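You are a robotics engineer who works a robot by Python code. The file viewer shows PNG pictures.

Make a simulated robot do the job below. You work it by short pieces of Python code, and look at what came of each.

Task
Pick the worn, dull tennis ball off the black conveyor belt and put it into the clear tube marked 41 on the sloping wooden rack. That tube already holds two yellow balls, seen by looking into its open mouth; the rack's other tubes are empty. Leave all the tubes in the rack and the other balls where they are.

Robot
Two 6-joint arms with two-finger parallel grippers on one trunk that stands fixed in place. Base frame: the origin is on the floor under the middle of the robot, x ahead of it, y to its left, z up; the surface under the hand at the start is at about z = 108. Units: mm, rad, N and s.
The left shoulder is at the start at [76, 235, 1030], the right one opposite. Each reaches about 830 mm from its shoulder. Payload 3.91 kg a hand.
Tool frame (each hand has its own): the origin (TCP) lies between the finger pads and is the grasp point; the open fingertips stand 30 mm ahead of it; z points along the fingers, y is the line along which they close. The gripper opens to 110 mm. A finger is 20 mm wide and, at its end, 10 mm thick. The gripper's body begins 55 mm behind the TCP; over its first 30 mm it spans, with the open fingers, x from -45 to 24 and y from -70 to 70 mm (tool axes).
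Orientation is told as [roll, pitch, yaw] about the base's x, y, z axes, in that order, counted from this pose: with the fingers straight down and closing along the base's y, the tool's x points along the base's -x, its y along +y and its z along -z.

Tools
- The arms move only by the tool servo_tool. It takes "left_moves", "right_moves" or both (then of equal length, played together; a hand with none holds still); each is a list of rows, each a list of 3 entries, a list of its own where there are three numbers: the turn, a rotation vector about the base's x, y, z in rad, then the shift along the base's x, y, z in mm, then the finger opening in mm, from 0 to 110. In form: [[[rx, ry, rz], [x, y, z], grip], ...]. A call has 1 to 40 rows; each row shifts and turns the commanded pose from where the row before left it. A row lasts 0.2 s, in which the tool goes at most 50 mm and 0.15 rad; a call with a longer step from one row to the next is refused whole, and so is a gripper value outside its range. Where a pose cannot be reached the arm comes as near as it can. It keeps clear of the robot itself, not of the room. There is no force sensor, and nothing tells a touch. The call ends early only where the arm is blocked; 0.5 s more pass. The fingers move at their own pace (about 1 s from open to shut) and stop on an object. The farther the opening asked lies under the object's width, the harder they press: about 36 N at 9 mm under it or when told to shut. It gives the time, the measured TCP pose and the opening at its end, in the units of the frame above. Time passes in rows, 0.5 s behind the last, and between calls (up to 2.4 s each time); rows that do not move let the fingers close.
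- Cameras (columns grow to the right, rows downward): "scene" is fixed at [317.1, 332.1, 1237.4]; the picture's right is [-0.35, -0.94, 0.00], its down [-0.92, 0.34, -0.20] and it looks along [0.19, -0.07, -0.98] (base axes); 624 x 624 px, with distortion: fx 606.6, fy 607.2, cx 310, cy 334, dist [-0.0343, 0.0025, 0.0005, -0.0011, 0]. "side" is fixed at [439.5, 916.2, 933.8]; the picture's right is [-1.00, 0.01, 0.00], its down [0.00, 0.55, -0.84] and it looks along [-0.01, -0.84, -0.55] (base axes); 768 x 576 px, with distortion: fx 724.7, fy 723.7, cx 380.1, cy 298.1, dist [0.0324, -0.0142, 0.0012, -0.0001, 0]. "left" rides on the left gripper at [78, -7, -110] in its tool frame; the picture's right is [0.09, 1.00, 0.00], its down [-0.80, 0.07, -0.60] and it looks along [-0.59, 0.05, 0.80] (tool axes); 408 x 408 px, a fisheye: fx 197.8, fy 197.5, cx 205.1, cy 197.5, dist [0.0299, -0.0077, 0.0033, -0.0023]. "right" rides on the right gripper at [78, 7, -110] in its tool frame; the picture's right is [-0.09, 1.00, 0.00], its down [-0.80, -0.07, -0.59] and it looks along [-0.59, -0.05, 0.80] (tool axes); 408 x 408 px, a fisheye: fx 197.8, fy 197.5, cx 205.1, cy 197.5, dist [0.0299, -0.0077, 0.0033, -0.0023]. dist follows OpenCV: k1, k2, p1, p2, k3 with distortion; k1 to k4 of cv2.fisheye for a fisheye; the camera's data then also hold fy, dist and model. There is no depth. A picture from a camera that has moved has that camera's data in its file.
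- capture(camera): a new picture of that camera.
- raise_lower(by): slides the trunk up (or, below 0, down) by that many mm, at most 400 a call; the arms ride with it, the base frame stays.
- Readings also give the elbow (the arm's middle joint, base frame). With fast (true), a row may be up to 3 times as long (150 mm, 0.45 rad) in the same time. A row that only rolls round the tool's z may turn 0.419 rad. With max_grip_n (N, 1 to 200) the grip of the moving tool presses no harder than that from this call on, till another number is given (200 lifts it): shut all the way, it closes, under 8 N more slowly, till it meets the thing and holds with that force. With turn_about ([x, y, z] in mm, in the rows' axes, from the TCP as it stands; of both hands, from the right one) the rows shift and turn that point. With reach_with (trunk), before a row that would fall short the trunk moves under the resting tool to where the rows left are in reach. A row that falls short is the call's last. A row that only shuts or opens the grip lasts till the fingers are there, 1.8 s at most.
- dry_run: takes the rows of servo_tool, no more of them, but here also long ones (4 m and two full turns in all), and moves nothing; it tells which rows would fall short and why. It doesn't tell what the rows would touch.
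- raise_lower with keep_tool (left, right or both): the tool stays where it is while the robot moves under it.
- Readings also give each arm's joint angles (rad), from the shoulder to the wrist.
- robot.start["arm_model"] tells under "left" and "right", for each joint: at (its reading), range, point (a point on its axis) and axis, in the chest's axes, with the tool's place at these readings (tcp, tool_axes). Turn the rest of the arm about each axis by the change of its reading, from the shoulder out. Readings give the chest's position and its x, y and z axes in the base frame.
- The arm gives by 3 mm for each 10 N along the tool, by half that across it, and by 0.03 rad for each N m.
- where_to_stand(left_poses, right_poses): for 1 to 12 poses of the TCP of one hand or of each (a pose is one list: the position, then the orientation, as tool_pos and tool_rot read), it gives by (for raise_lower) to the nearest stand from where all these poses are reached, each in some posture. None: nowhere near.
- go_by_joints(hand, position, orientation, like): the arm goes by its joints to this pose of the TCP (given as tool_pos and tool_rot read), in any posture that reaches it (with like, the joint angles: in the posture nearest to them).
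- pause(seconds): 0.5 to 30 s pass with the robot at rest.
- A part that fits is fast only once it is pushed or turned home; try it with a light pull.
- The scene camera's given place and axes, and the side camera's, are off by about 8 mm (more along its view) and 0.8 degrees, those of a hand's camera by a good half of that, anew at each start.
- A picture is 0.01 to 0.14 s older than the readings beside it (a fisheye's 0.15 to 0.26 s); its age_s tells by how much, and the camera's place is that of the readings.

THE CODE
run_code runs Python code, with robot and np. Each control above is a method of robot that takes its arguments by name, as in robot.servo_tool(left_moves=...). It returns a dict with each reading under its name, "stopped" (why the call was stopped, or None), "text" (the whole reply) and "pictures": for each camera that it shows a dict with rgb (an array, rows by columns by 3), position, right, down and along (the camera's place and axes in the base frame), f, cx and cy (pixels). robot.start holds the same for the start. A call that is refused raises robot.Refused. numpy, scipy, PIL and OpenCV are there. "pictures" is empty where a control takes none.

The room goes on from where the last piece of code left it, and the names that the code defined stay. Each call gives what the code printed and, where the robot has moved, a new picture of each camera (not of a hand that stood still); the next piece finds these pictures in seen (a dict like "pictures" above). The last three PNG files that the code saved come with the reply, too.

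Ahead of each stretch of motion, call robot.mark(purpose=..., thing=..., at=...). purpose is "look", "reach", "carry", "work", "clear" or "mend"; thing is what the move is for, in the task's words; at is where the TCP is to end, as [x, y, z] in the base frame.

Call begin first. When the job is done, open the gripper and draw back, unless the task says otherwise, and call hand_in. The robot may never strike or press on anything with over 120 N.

Request:
begin()

```text
The code runs in /workdir/runs/start0.
clock: 0.0
left_tool_pos: [321.1, 468.5, 642.3]
left_tool_rot: [-0.001, 0.001, 0.001]
left_finger_gap: 110.1
left_joint angles: [-0.237, 1.004, 0.0, 1.967, 0.967, -1.559, 0.272]
left_elbow: [36.4, 528.4, 843.6]
right_tool_pos: [601.3, 88.8, 704.3]
right_tool_rot: [-0.001, 0.001, 0.0]
right_finger_gap: 110.1
right_joint angles: [1.059, -0.384, 0.0, 0.703, -0.082, -1.712, 0.534]
right_elbow: [349.4, -62.0, 869.3]
trunk travel left (down, up): [-525.0, 415.0]
chest position: [2.7, 2.6, 1033.5]
chest axes: [[1.0, -0.0002, -0.0034], [0.0002, 1.0, -0.0028], [0.0034, 0.0028, 1.0]]
at 0 s; pictures: scene, right, left, side
```

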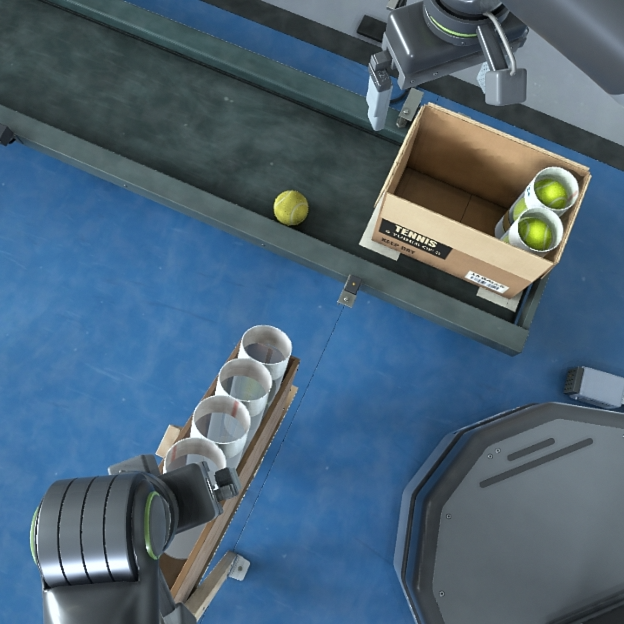

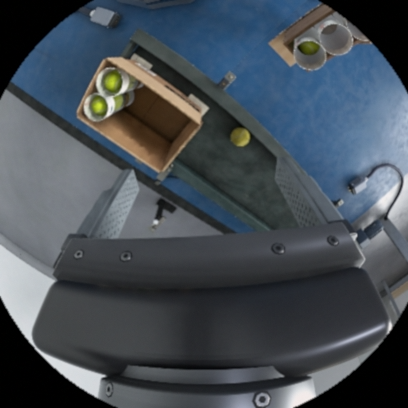

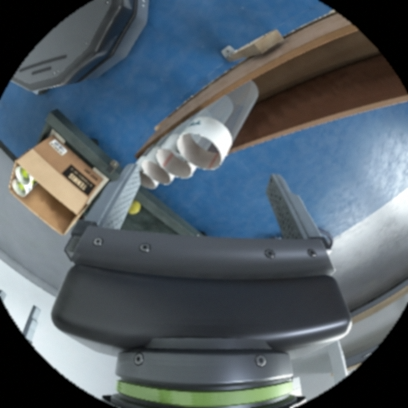

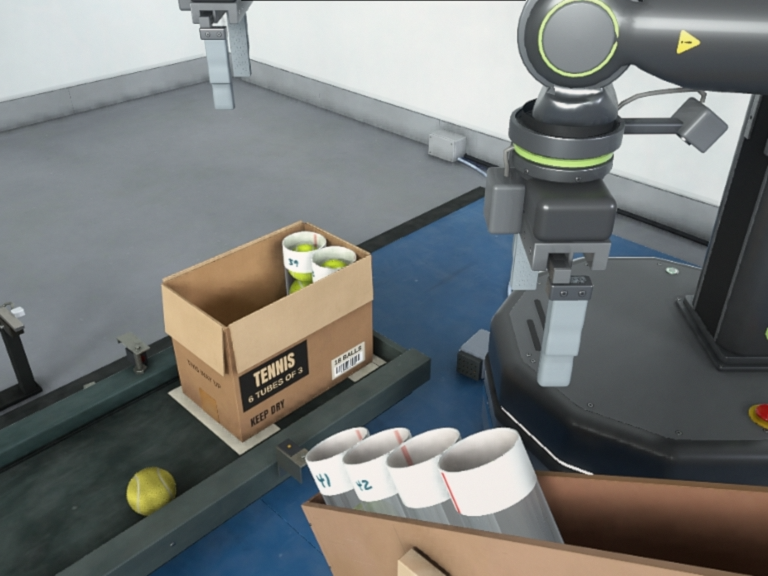

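```python
import cv2, json
from PIL import Image
st=robot.start
print(st.keys())
for k,v in st['pictures'].items():
    print(k,{a:(b if a!='rgb' else b.shape) for a,b in v.items()})
print(st['arm_model'])
def crop(p,box,s,name):
    im=Image.fromarray(p['rgb']).crop(box)
    im=im.resize((im.width*s,im.height*s),Image.BICUBIC); im.save(name)
P0=st['pictures']
crop(P0['side'],(280,400,580,576),4,'a.png')
crop(P0['scene'],(130,300,330,520),5,'b.png')
crop(P0['right'],(250,0,400,100),7,'c.png')
```

```text
dict_keys(['stopped', 'text', 'clock', 'left_tool_pos', 'left_tool_rot', 'left_finger_gap', 'left_joint angles', 'left_elbow', 'right_tool_pos', 'right_tool_rot', 'right_finger_gap', 'right_joint angles', 'right_elbow', 'trunk travel left (down, up)', 'chest position', 'chest axes', 'pictures', 'arm_model'])
scene {'position': array([ 317.1,  332.1, 1237.4]), 'right': array([-0.3513, -0.9363,  0.    ]), 'down': array([-0.9175,  0.3442, -0.1994]), 'along': array([ 0.1867, -0.07  , -0.9799]), 'f': 606.6, 'cx': 310.0, 'cy': 334.0, 'fy': 607.2, 'dist': array([-0.0343,  0.0025,  0.0005, -0.0011,  0.    ]), 'model': 'radial', 'age_s': 0.065, 'rgb': (624, 624, 3)}
right {'position': array([524.1,  96.3, 815.5]), 'right': array([ 0.0862,  0.9963, -0.0019]), 'down': array([ 0.8025, -0.0683,  0.5927]), 'along': array([ 0.5904, -0.0526, -0.8054]), 'f': 197.8, 'cx': 205.1, 'cy': 197.5, 'fy': 197.5, 'dist': array([ 0.0299, -0.0077,  0.0033, -0.0023]), 'model': 'fisheye', 'age_s': 0.209, 'rgb': (408, 408, 3)}
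left {'position': array([244.9, 463. , 751.7]), 'right': array([-8.820e-02,  9.961e-01,  7.000e-04]), 'down': array([0.8019, 0.0706, 0.5934]), 'along': array([ 0.591 ,  0.0529, -0.8049]), 'f': 197.8, 'cx': 205.1, 'cy': 197.5, 'fy': 197.5, 'dist': array([ 0.0299, -0.0077,  0.0033, -0.0023]), 'model': 'fisheye', 'age_s': 0.25, 'rgb': (408, 408, 3)}
side {'position': array([439.5, 916.2, 933.8]), 'right': array([-1.    ,  0.0067,  0.    ]), 'down': array([ 0.0037,  0.5483, -0.8363]), 'along': array([-0.0056, -0.8362, -0.5483]), 'f': 724.7, 'cx': 380.1, 'cy': 298.1, 'fy': 723.7, 'dist': array([ 0.0324, -0.0142,  0.0012, -0.0001,  0.    ]), 'model': 'radial', 'age_s': 0.072, 'rgb': (576, 768, 3)}
{'left': {'at': [-0.23754, 1.00304, 0.0, 1.96699, 0.96709, -1.5584, 0.27279], 'range': [[-1.15192, 2.96706], [-0.40143, 2.56563], [0.0, 0.0], [0.03491, 2.51327], [-2.86234, 2.86234], [-2.00713, 2.00713], [-3.00197, 3.00197]], 'point': [[76.5, 162.2, -3.1], [72.4, 232.1, -2.5], [54.6, 320.2, -56.6], [32.4, 527.1, -187.6], [126.2, 518.0, -199.6], [316.0, 464.8, -201.1], [316.4, 465.0, -256.1]], 'axis': [[0.0009, -0.9682, -0.2501], [0.9727, 0.0588, -0.2245], [0.0, 0.0, 0.0], [-0.1581, -0.5402, -0.8266], [-0.9629, 0.2697, 0.0079], [-0.2698, -0.9629, -0.0059], [-0.0059, -0.0044, 1.0]], 'slides': [False, False, False, False, False, False, False], 'tcp': [317.2, 465.6, -391.1], 'tool_axes': [[-1.0, 0.0003, -0.0059], [0.0003, 1.0, 0.0045], [0.0059, 0.0044, -1.0]]}, 'right': {'at': [1.05907, -0.3838, 0.0, 0.70407, -0.08221, -1.71234, 0.53337], 'range': [[-1.15192, 2.96706], [-0.40143, 2.56563], [0.0, 0.0], [0.03491, 2.51327], [-2.86234, 2.86234], [-2.00713, 2.00713], [-3.00197, 3.00197]], 'point': [[76.5, -167.8, -4.0], [91.6, -235.7, 4.4], [165.5, -185.5, -50.7], [347.8, -64.2, -162.4], [428.6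, -14.7, -168.4], [596.6, 84.4, -139.2], [596.9, 84.6, -194.2]], 'axis': [[-0.0008, -0.9696, 0.2447], [-0.4868, -0.2134, -0.847], [0.0, 0.0, 0.0], [0.5167, -0.8522, -0.0823], [0.852, 0.5022, 0.1481], [0.508, -0.8614, -0.0011], [0.0056, 0.0046, -1.0]], 'slides': [False, False, False, False, False, False, False], 'tcp': [597.7, 85.2, -329.2], 'tool_axes': [[-1.0, 0.0005, -0.0056], [0.0005, 1.0, 0.0046], [0.0056, 0.0046, -1.0]]}}
at 0 s; pictures: a.png, b.png, c.png
```

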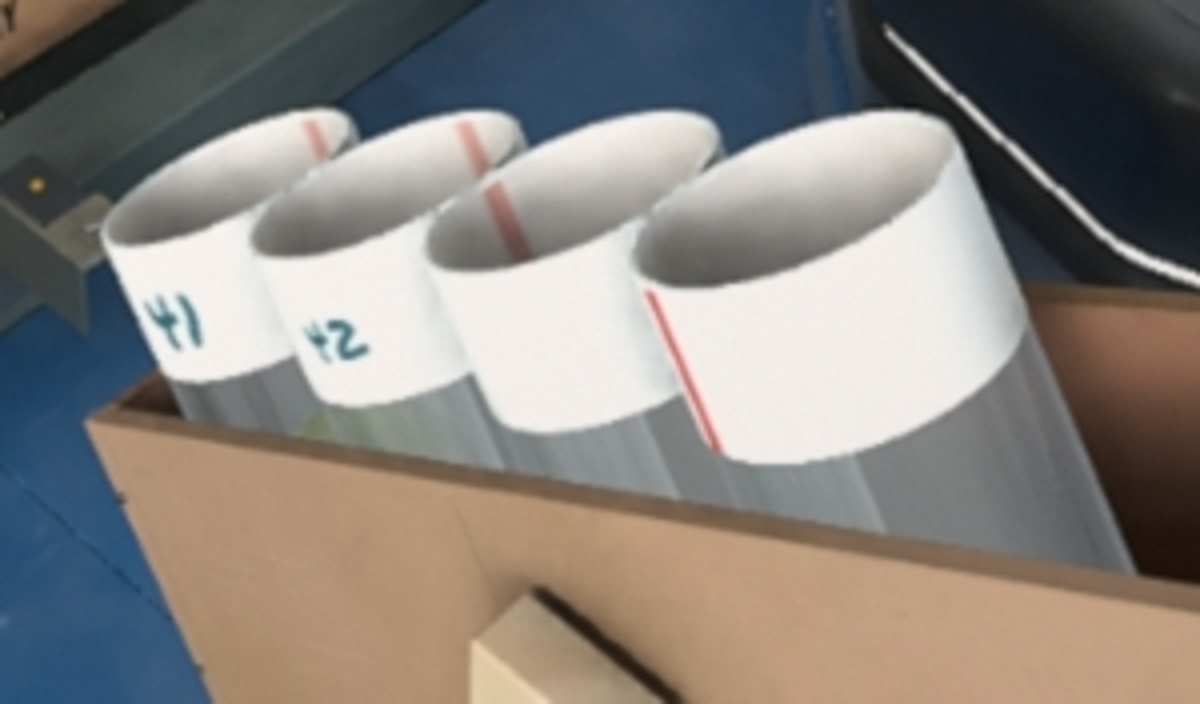

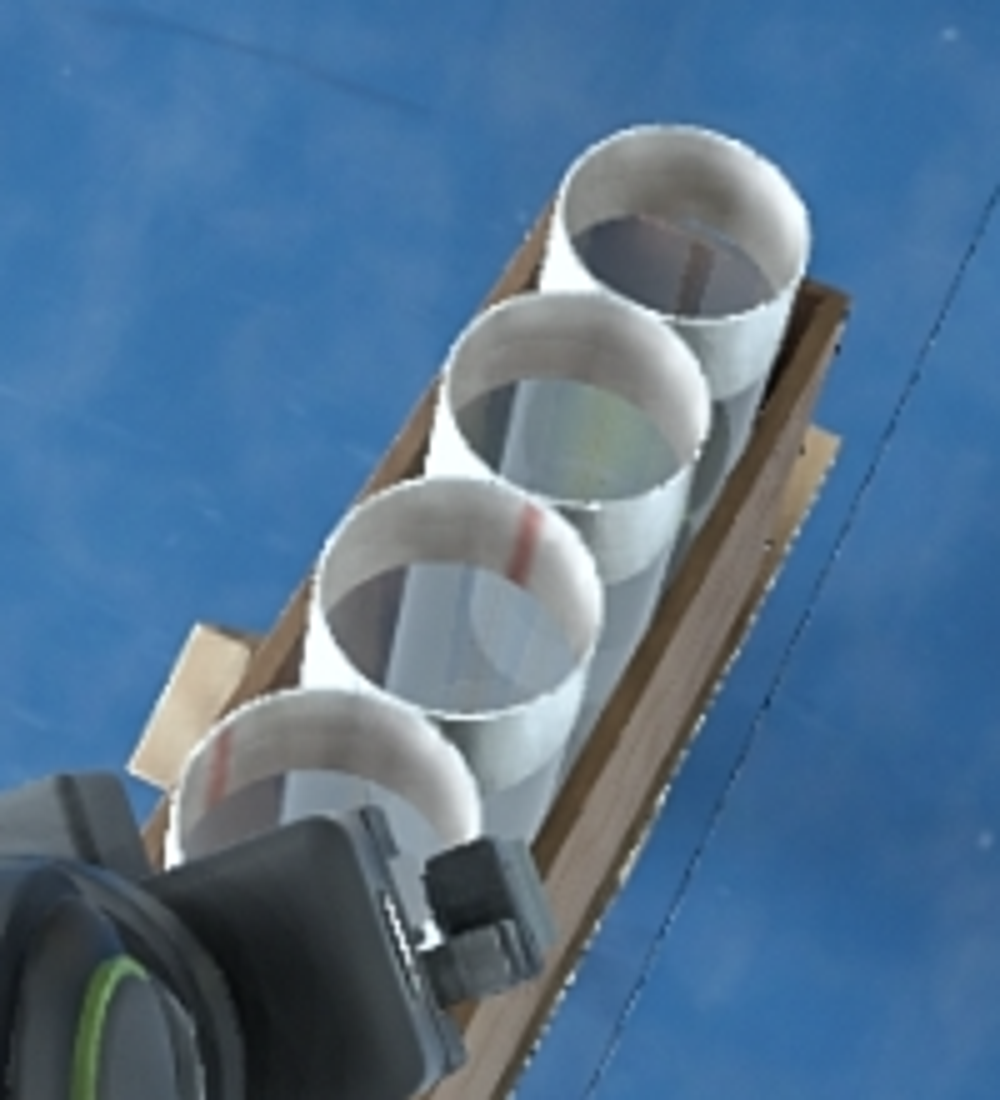

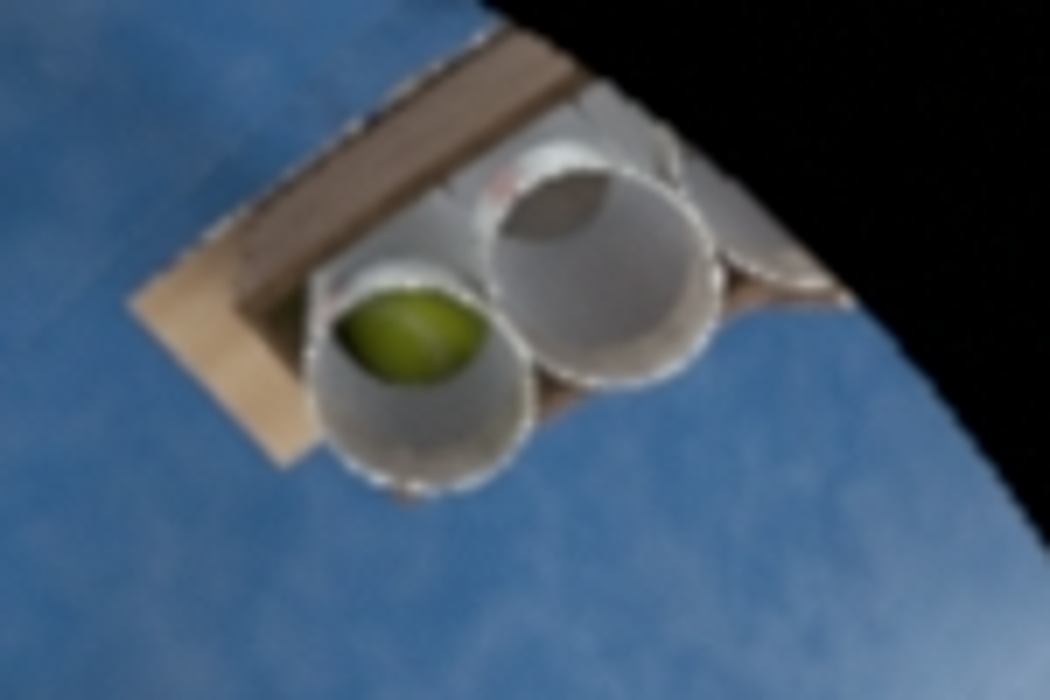

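```python
def Kof(p): return np.array([[p['f'],0,p['cx']],[0,p['fy'],p['cy']],[0,0,1.]])
def Rof(p): return np.array([p['right'],p['down'],p['along']],float)
def ray(p,uv):
    uv=np.array(uv,float).reshape(-1,1,2)
    if p['model']=='fisheye': n=cv2.fisheye.undistortPoints(uv,Kof(p),np.array(p['dist']))
    else: n=cv2.undistortPoints(uv,Kof(p),np.array(p['dist']))
    n=n.reshape(-1,2); d=np.c_[n,np.ones(len(n))]@Rof(p)
    d/=np.linalg.norm(d,axis=1)[:,None]
    return d if len(d)>1 else d[0]
def proj(p,X):
    X=np.array(X,float).reshape(-1,3); c=(X-p['position'])@Rof(p).T
    if p['model']=='fisheye':
        r=np.hypot(c[:,0],c[:,1]); th=np.arctan2(r,c[:,2]); k=p['dist']
        td=th*(1+k[0]*th**2+k[1]*th**4+k[2]*th**6+k[3]*th**8)
        u=np.c_[p['cx']+p['f']*td*c[:,0]/r,p['cy']+p['fy']*td*c[:,1]/r]
    else:
        u=cv2.projectPoints(c.reshape(-1,1,3),np.zeros(3),np.zeros(3),Kof(p),np.array(p['dist']))[0].reshape(-1,2)
    return u if len(u)>1 else u[0]
def tri(obs):
    A=np.zeros((3,3));b=np.zeros(3);rs=[]
    for p,uv in obs:
        d=ray(p,uv);M=np.eye(3)-np.outer(d,d);A+=M;b+=M@p['position'];rs.append((p,d))
    X=np.linalg.solve(A,b)
    return X,[round(float(np.linalg.norm(np.cross(X-p['position'],d))),1) for p,d in rs]
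c1=robot.capture(camera='scene'); c2=robot.capture(camera='side')
print(c1.keys(), c1['text'])
S1=c1['pictures']['scene']; D1=c2['pictures']['side']
def ballmask(p,box):
    x0,y0,x1,y1=box
    im=p['rgb'][y0:y1,x0:x1].astype(float)
    m=((im[...,0]+im[...,1])/2-im[...,2]>28)&(im[...,0]>0.75*im[...,1])
    n,l,s,c=cv2.connectedComponentsWithStats(m.astype(np.uint8))
    i=1+np.argmax(s[1:,4]); 
    cs,_=cv2.findContours((l==i).astype(np.uint8),cv2.RETR_EXTERNAL,cv2.CHAIN_APPROX_NONE)
    (cx,cy),r=cv2.minEnclosingCircle(cs[0])
    return np.array([cx+x0,cy+y0]),r+0.5
for nm,p,b in [('scene',P0['scene'],(260,180,320,240)),('scene',S1,(260,180,320,240)),('side',P0['side'],(110,450,200,530)),('side',D1,(110,450,200,530)),('right',P0['right'],(220,120,260,155))]:
    print(nm,ballmask(p,b))
bs,rs_=ballmask(S1,(260,180,320,240)); bd,rd=ballmask(D1,(110,450,200,530)); br,rr=ballmask(P0['right'],(220,120,260,155))
print(tri([(S1,bs),(D1,bd)]),tri([(S1,bs),(D1,bd),(P0['right'],br)]),tri([(D1,bd),(P0['right'],br)]))
crop(S1,(240,160,400,320),6,'a.png');crop(D1,(90,420,330,576),5,'b.png');crop(P0['left'],(100,60,300,230),5,'c.png')
```

```text
dict_keys(['stopped', 'text', 'taken', 'pictures']) taken
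scene (array([290.11111069, 207.33333397]), 18.314298629760742)
scene (array([290.17200089, 207.26639938]), 18.27805519104004)
side (array([150.80434799, 491.10869598]), 26.52947425842285)
side (array([150.47326279, 490.6844902 ]), 26.558393478393555)
right (array([240.30630684, 136.55855942]), 10.318286895751953)
(array([764.61434799, 202.77137813, 144.62389184]), [6.2, 6.2]) (array([763.60607983, 201.4711454 , 142.33180909]), [8.1, 4.5, 3.7]) (array([760.24221442, 200.60970912, 139.8309028 ]), [0.4, 0.4])
at 0 s; pictures: a.png, b.png, c.png
```

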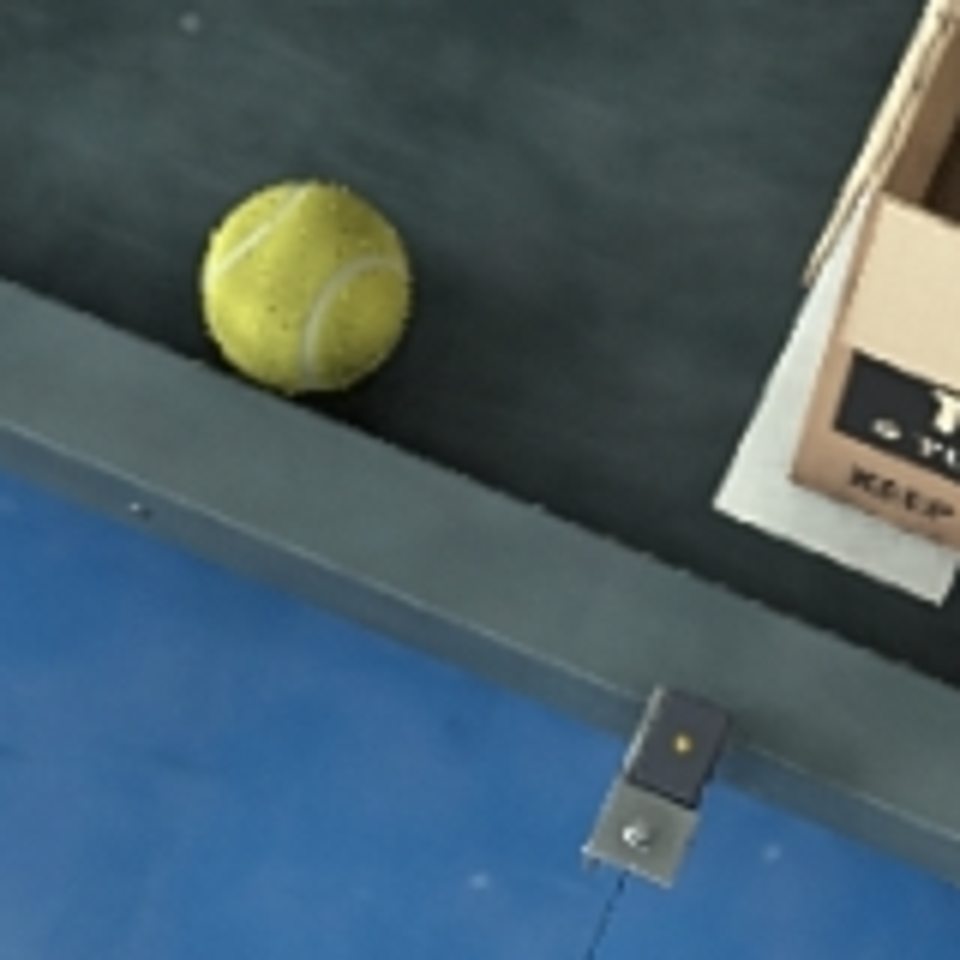

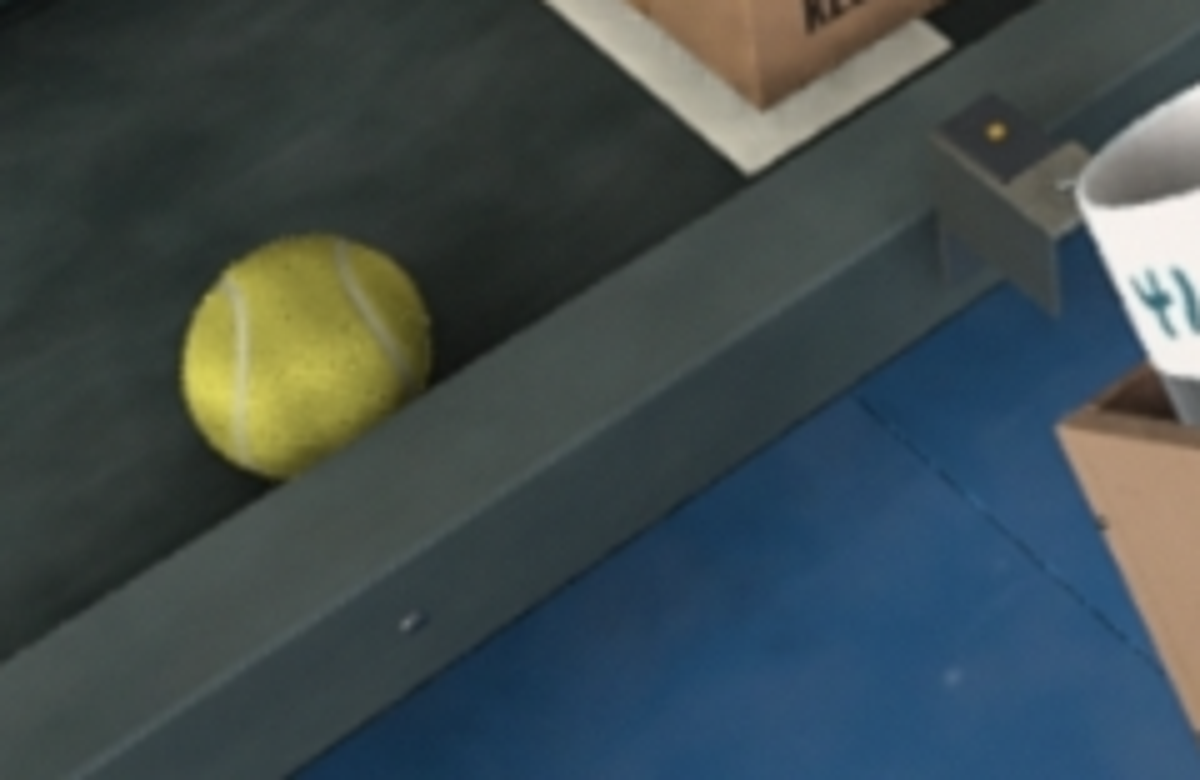

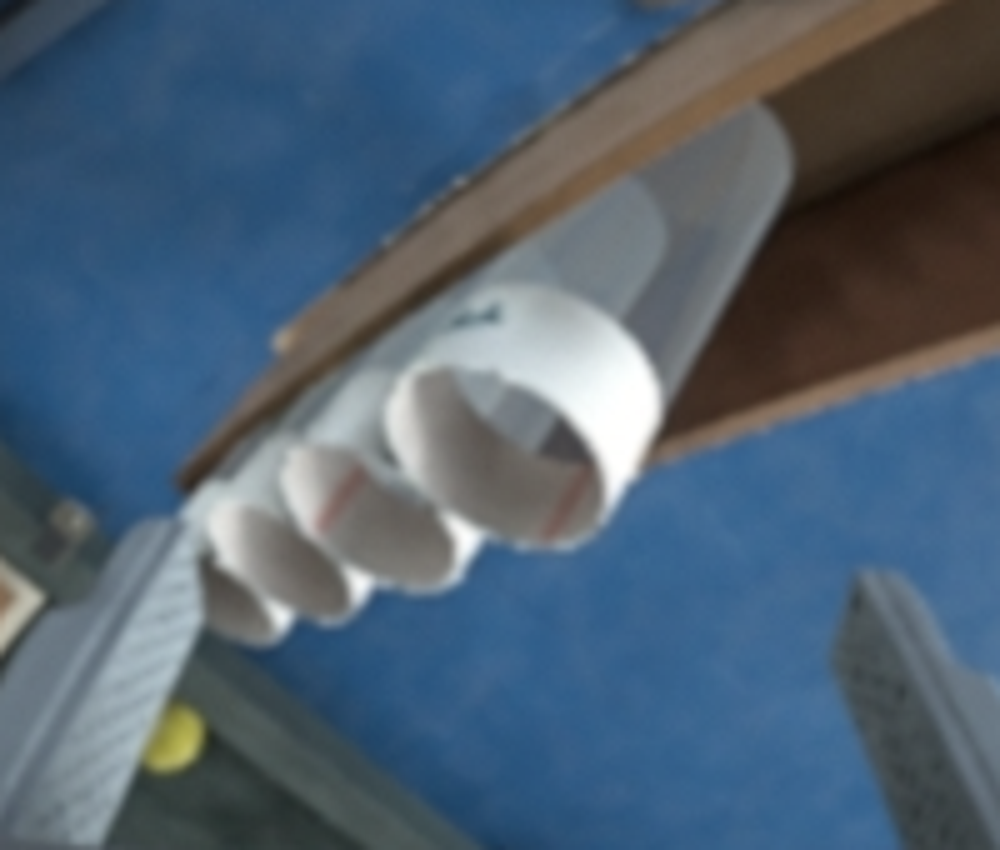

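```python
def avgpic(cam,n=4):
    ps=[robot.capture(camera=cam)['pictures'][cam] for i in range(n)]
    p=dict(ps[0]); p['rgb']=np.mean([q['rgb'] for q in ps],0).round().astype(np.uint8); return p
S=avgpic('scene');D=avgpic('side');Rr=avgpic('right');Ll=avgpic('left')
from PIL import ImageDraw
def crop(p,box,s,name,pts=None,curves=None):
    im=Image.fromarray(p['rgb']).crop(box)
    im=im.resize((im.width*s,im.height*s),Image.BICUBIC)
    d=ImageDraw.Draw(im)
    f=lambda u:((u[0]-box[0]+.5)*s,(u[1]-box[1]+.5)*s)
    for c in curves or []:
        for u in c:
            x,y=f(u); d.ellipse([x-1.5,y-1.5,x+1.5,y+1.5],fill=(255,0,0))
    for u in (pts if pts is not None else []):
        x,y=f(u); d.line([x-6,y,x+6,y],fill=(255,0,255)); d.line([x,y-6,x,y+6],fill=(255,0,255))
    im.save(name)
crop(S,(205,315,305,415),10,'a.png');crop(D,(295,415,425,515),10,'b.png');crop(Rr,(280,10,370,80),12,'c.png')
```

```text
at 0 s; pictures: a.png, b.png, c.png
```

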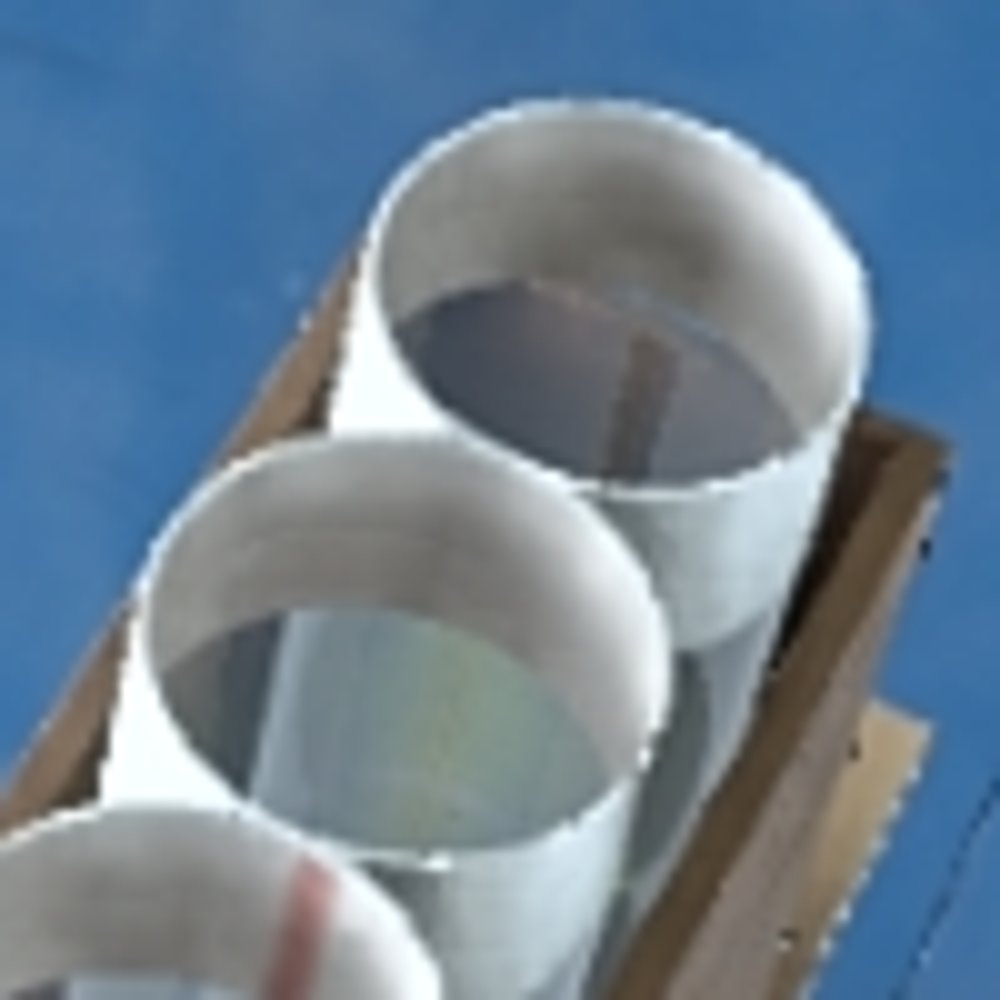

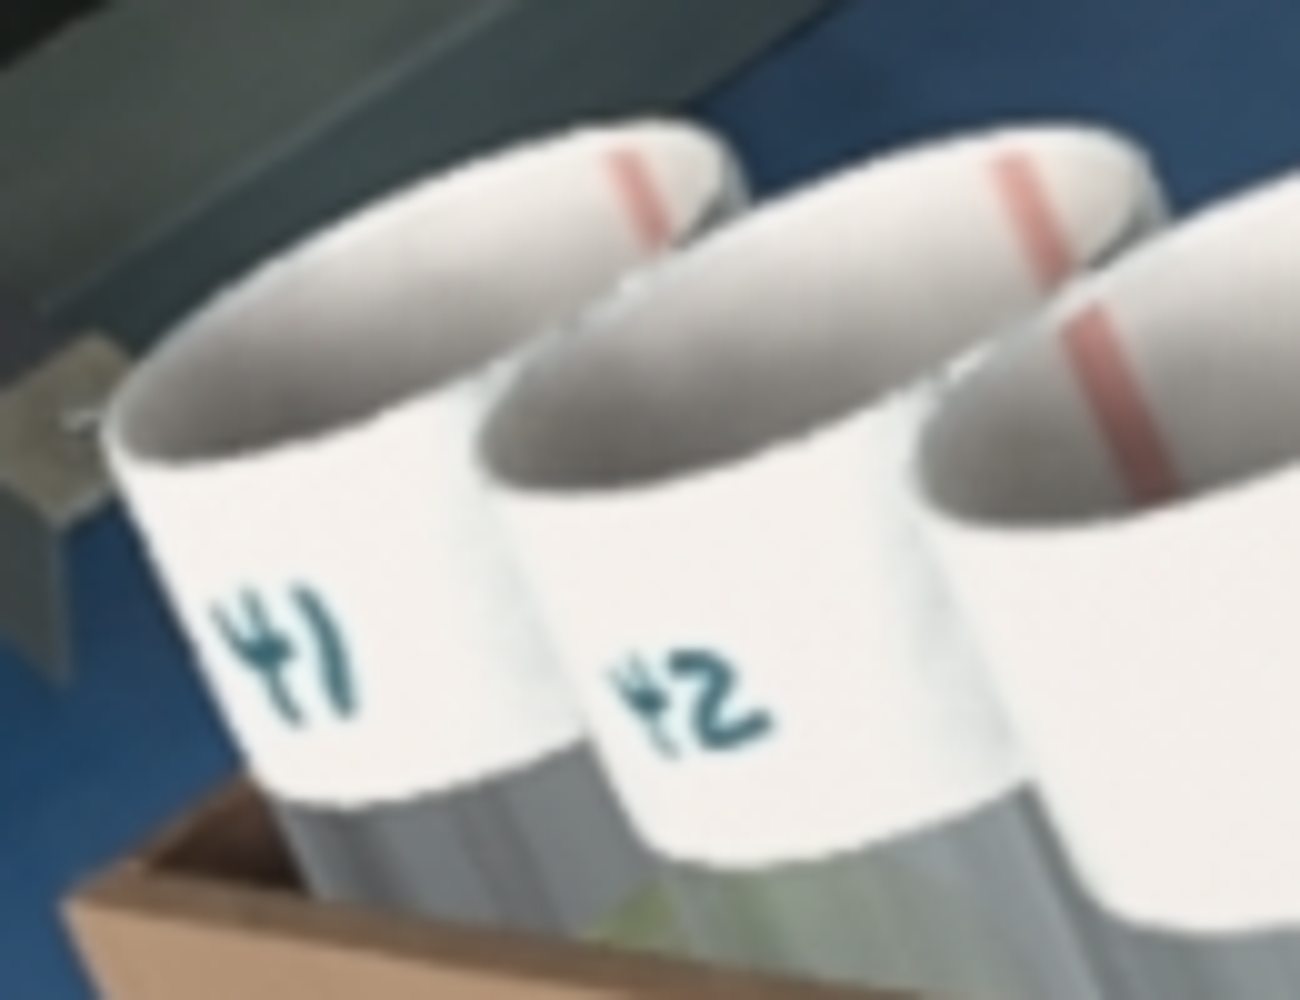

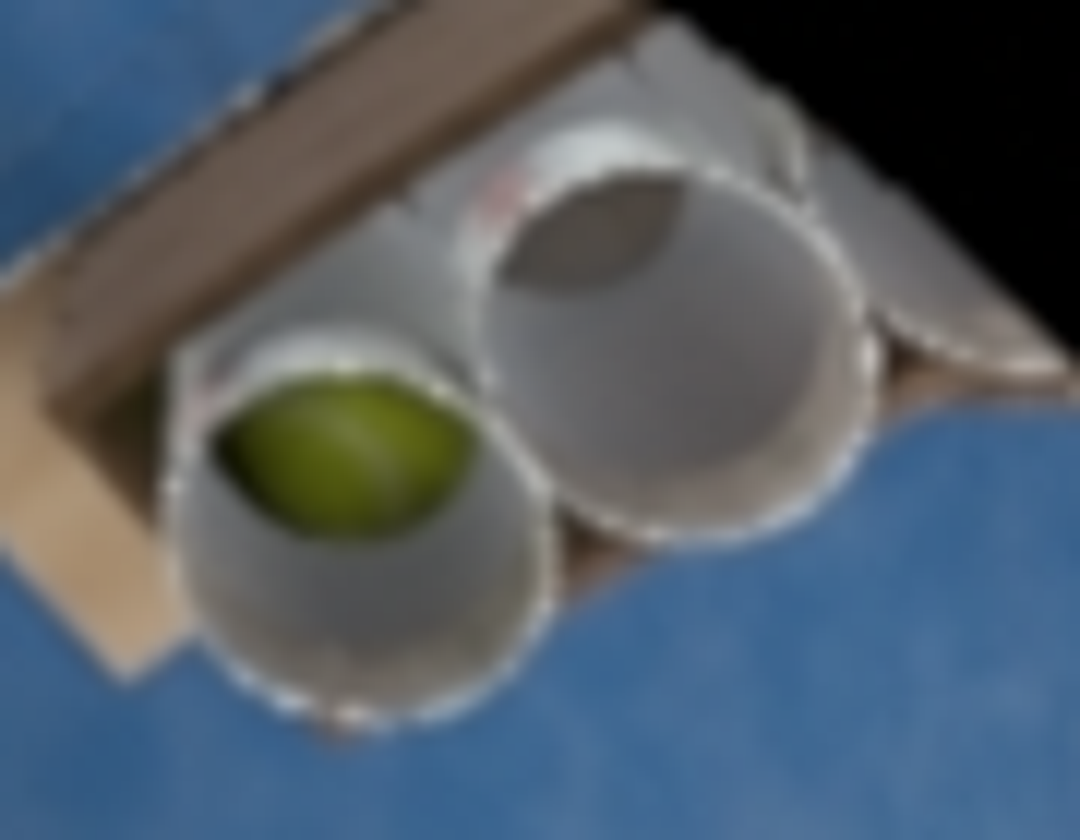

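```python
from scipy.optimize import least_squares
from scipy.spatial.transform import Rotation as Rot
def px(o,s,l): return np.array(l,float)/s+np.array(o)-0.5
rim={}
rim[41,'S']=px((205,315),10,[(600,104),(480,122),(400,190),(372,270),(395,360),(470,440),(560,482),(660,495),(780,465),(848,400),(865,320),(835,235),(770,165),(690,120)])
rim[42,'S']=px((205,315),10,[(400,432),(280,443),(190,505),(145,600),(152,690),(200,770),(290,838),(430,862),(560,830),(645,755),(668,670),(640,580),(580,505),(490,452)])
rim[41,'D']=px((295,415),10,[(108,425),(150,375),(240,298),(350,228),(480,163),(600,127),(670,121),(722,145),(715,200),(680,240),(500,362),(400,410),(280,452),(170,468),(125,455)])
rim[42,'D']=px((295,415),10,[(478,450),(520,365),(620,290),(750,212),(880,160),(1020,127),(1100,132),(1145,165),(1130,225),(1080,275),(900,392),(790,443),(670,482),(560,497),(500,482)])
rim[41,'R']=px((280,10),12,[(172,520),(190,445),(260,385),(350,365),(440,380),(510,440),(548,520),(540,610),(480,690),(380,720),(290,703),(215,645),(180,580)])
rim[42,'R']=px((280,10),12,[(482,340),(490,260),(550,185),(630,165),(720,175),(810,230),(862,320),(872,380),(850,460),(780,525),(700,538),(610,522),(530,465),(490,395)])
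cams={'S':S,'D':D,'R':Rr,'L':Ll}
def circ(C,n,r,N=180):
    n=n/np.linalg.norm(n); a=np.cross(n,[0,1,0.]);a/=np.linalg.norm(a);b=np.cross(n,a)
    t=np.linspace(0,2*np.pi,N,endpoint=False)
    return C+r*(np.outer(np.cos(t),a)+np.outer(np.sin(t),b))
def cres(p,pts,C,n,r):
    q=proj(p,circ(C,n,r,90)); e=np.roll(q,-1,0)-q
    w=pts[:,None]-q[None]; t=np.clip((w*e).sum(2)/(e*e).sum(1),0,1)
    d=np.linalg.norm(w-t[...,None]*e,axis=2); i=d.argmin(1); k=np.arange(len(pts))
    sg=np.sign(e[i,0]*w[k,i,1]-e[i,1]*w[k,i,0])
    return d[k,i]*sg
for t in (41,42):
    X,e=tri([(cams[c],rim[t,c].mean(0)) for c in 'SDR']);print(t,X,e)
    def f(x): return np.concatenate([cres(cams[c],rim[t,c]+x[6+2*i:8+2*i],x[:3],np.array([x[3],x[4],1]),x[5]) for i,c in enumerate('SDR')]+[x[6:]/8])
    r=least_squares(f,np.r_[X,.3,-.3,37,np.zeros(6)]); n=np.r_[r.x[3:5],1];n/=np.linalg.norm(n)
    print(r.x.round(2),n.round(3),np.degrees(np.arccos(n[2])),np.std(r.fun))
crop(S,(340,0,600,320),4,'a.png');crop(D,(150,200,450,490),4,'b.png');crop(Rr,(70,20,250,200),6,'c.png')
```

```text
41 [485.77669088 333.52036452 360.16084208] [6.3, 1.7, 5.1]
[ 4.8518e+02  3.3492e+02  3.6430e+02  4.7000e-01 -4.7000e-01  3.6980e+01
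  1.2500e+00  4.2700e+00 -1.6600e+00 -2.1700e+00  1.0900e+00  1.3300e+00] [ 0.395 -0.39   0.832] 33.731190080938774 0.28138397019921785
42 [442.87079851 378.21363924 402.07211635] [6.4, 2.6, 4.3]
[ 4.4256e+02  3.7874e+02  4.0289e+02  4.6000e-01 -4.6000e-01  3.6890e+01
  1.4600e+00  4.1100e+00 -2.0400e+00 -6.3000e-01  3.7000e-01  1.7200e+00] [ 0.382 -0.39   0.838] 33.08434262677705 0.23769955489418768
at 0 s; pictures: a.png, b.png, c.png
```

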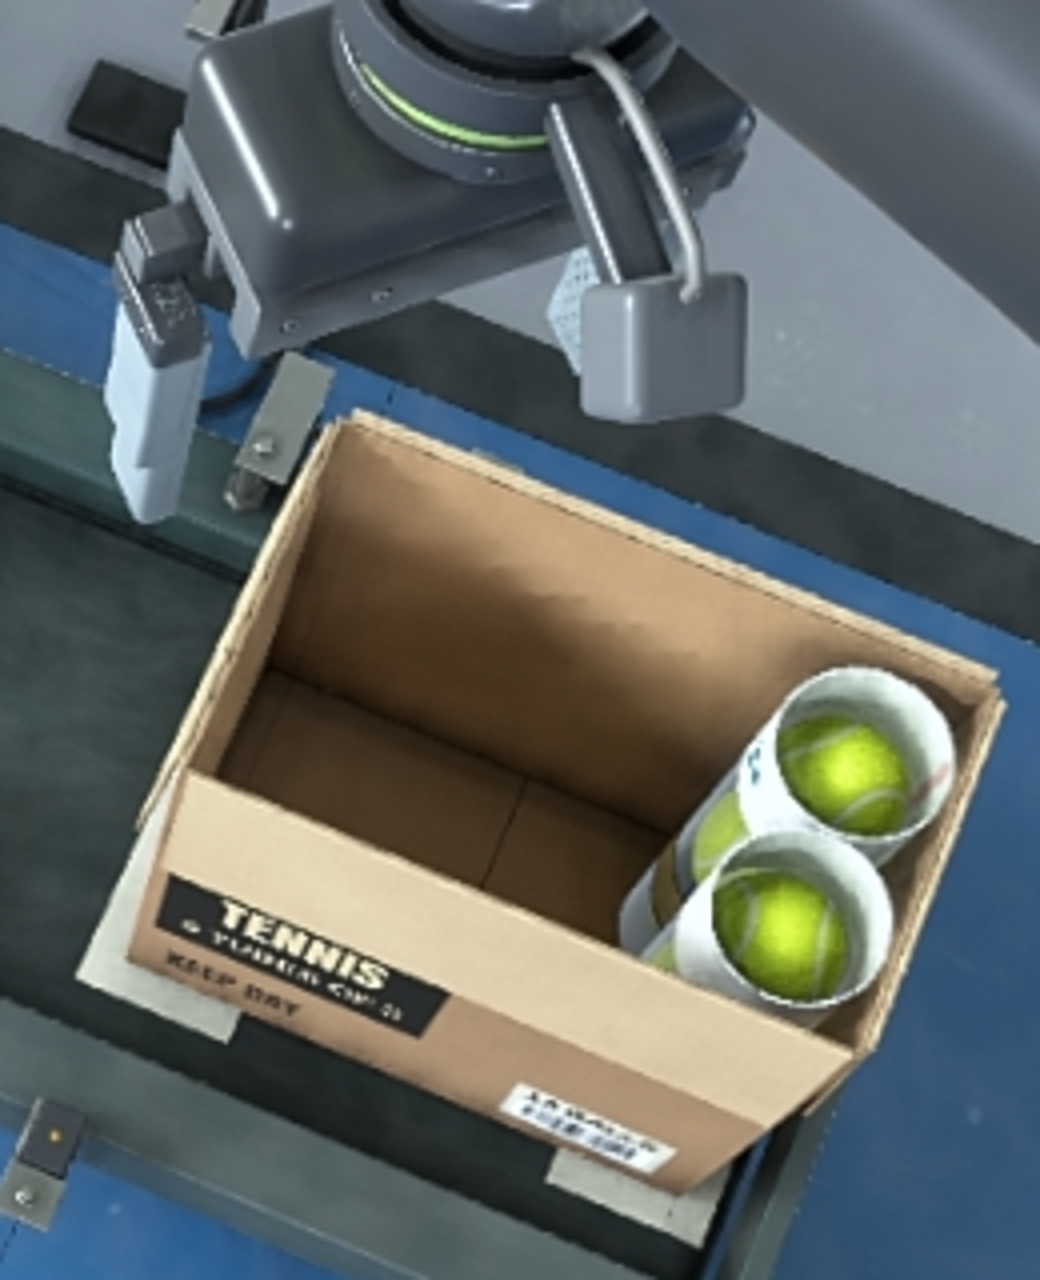

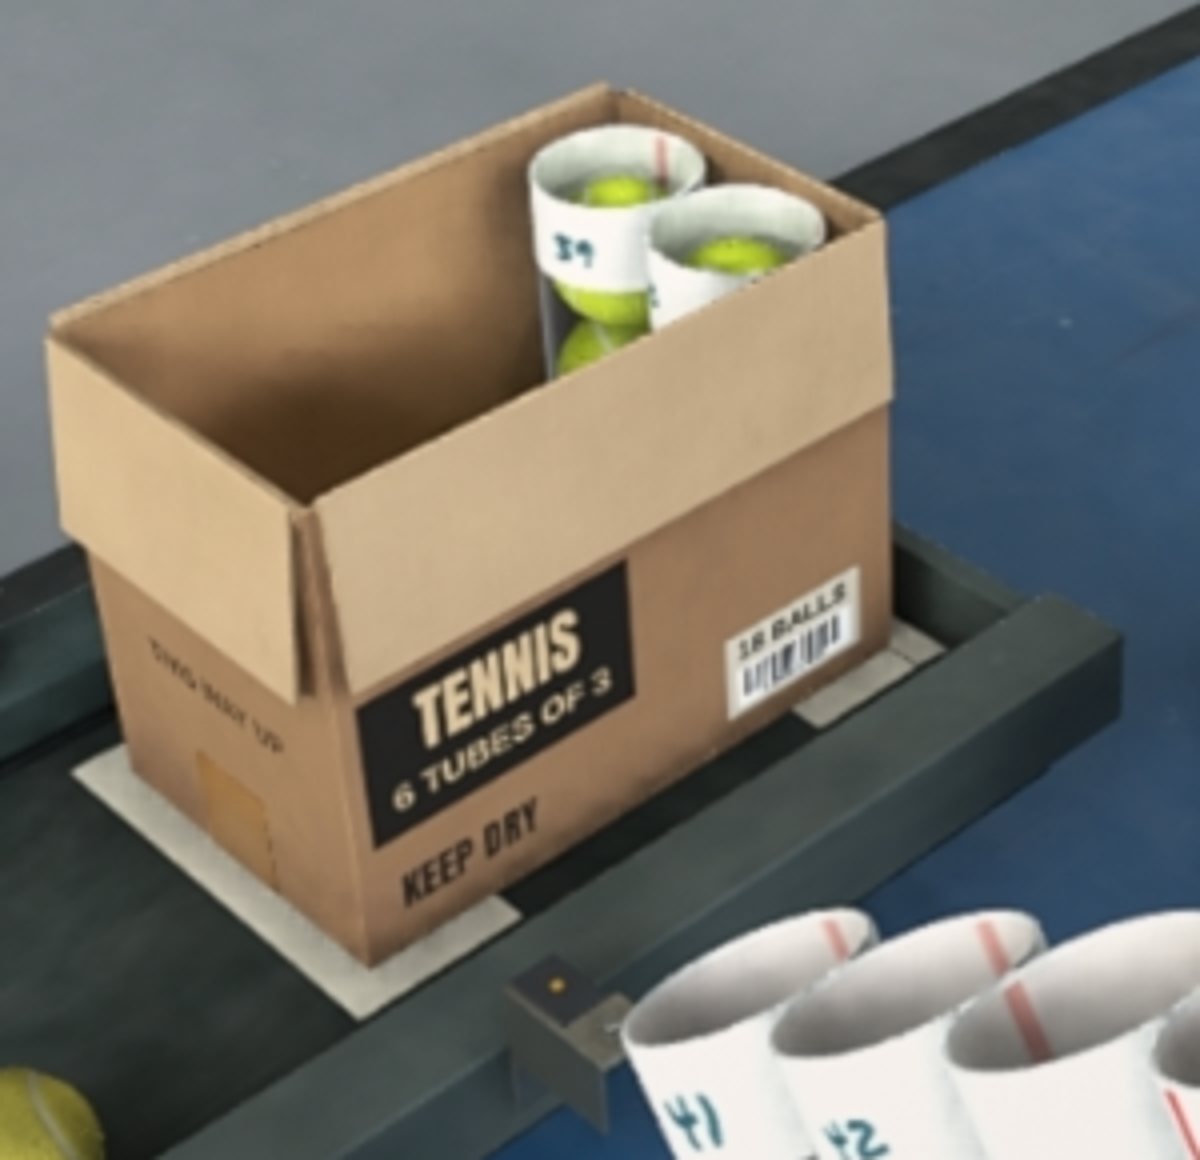

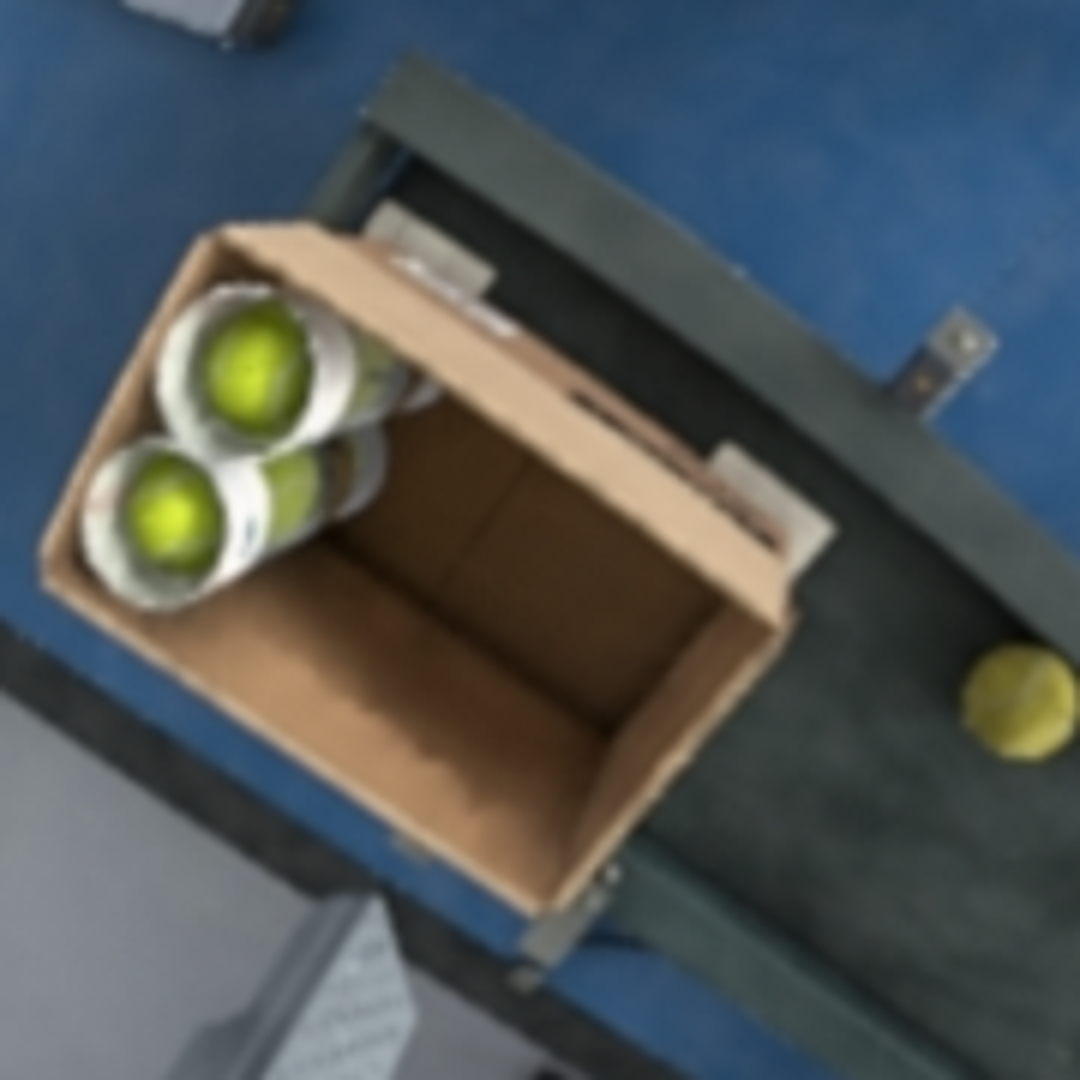

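```python
R0=np.diag([-1.,1,-1])
def toolR(rot): return Rot.from_euler('xyz',rot).as_matrix()@R0
def fingerpts(pos,rot,gap):
    R=toolR(rot);o=[]
    for s in (1,-1):
        for y in (gap/2,gap/2+10):
            for x in (-10,10): o.append(np.array(pos)+R@np.array([x,s*y,30]))
    return np.array(o)
FL=fingerpts(st['left_tool_pos'],st['left_tool_rot'],110);FR=fingerpts(st['right_tool_pos'],st['right_tool_rot'],110)
crop(D,(490,240,610,400),7,'a.png',pts=proj(D,FL));crop(D,(185,20,275,120),10,'b.png',pts=proj(D,FR));crop(S,(355,50,505,150),8,'c.png',pts=proj(S,FR))
print(proj(D,FL),proj(D,FR),proj(S,FR))
```

```text
[[532.20287838 374.48088005]
 [560.99646671 374.37427383]
 [534.89843105 383.79483989]
 [564.18330261 383.69022428]
 [507.63380877 289.38267511]
 [531.95394064 289.26875923]
 [505.77677979 282.93503485]
 [529.75915395 282.8213557 ]] [[216.70820545 108.42647848]
 [235.24069892 108.41817094]
 [215.02171596 111.51149494]
 [233.75383117 111.50230028]
 [233.13748138  78.34169891]
 [249.7270855   78.34005168]
 [234.46193212  75.91396184]
 [250.89504519  75.91270764]] [[380.93477039 117.37778164]
 [388.29952451 133.92395248]
 [371.91407301 120.43410858]
 [379.22940675 137.02314915]
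 [478.33255253  84.58759513]
 [486.20676993 100.66088426]
 [487.01290383  81.68382045]
 [494.93023771  97.71412109]]
at 0 s; pictures: a.png, b.png, c.png
```

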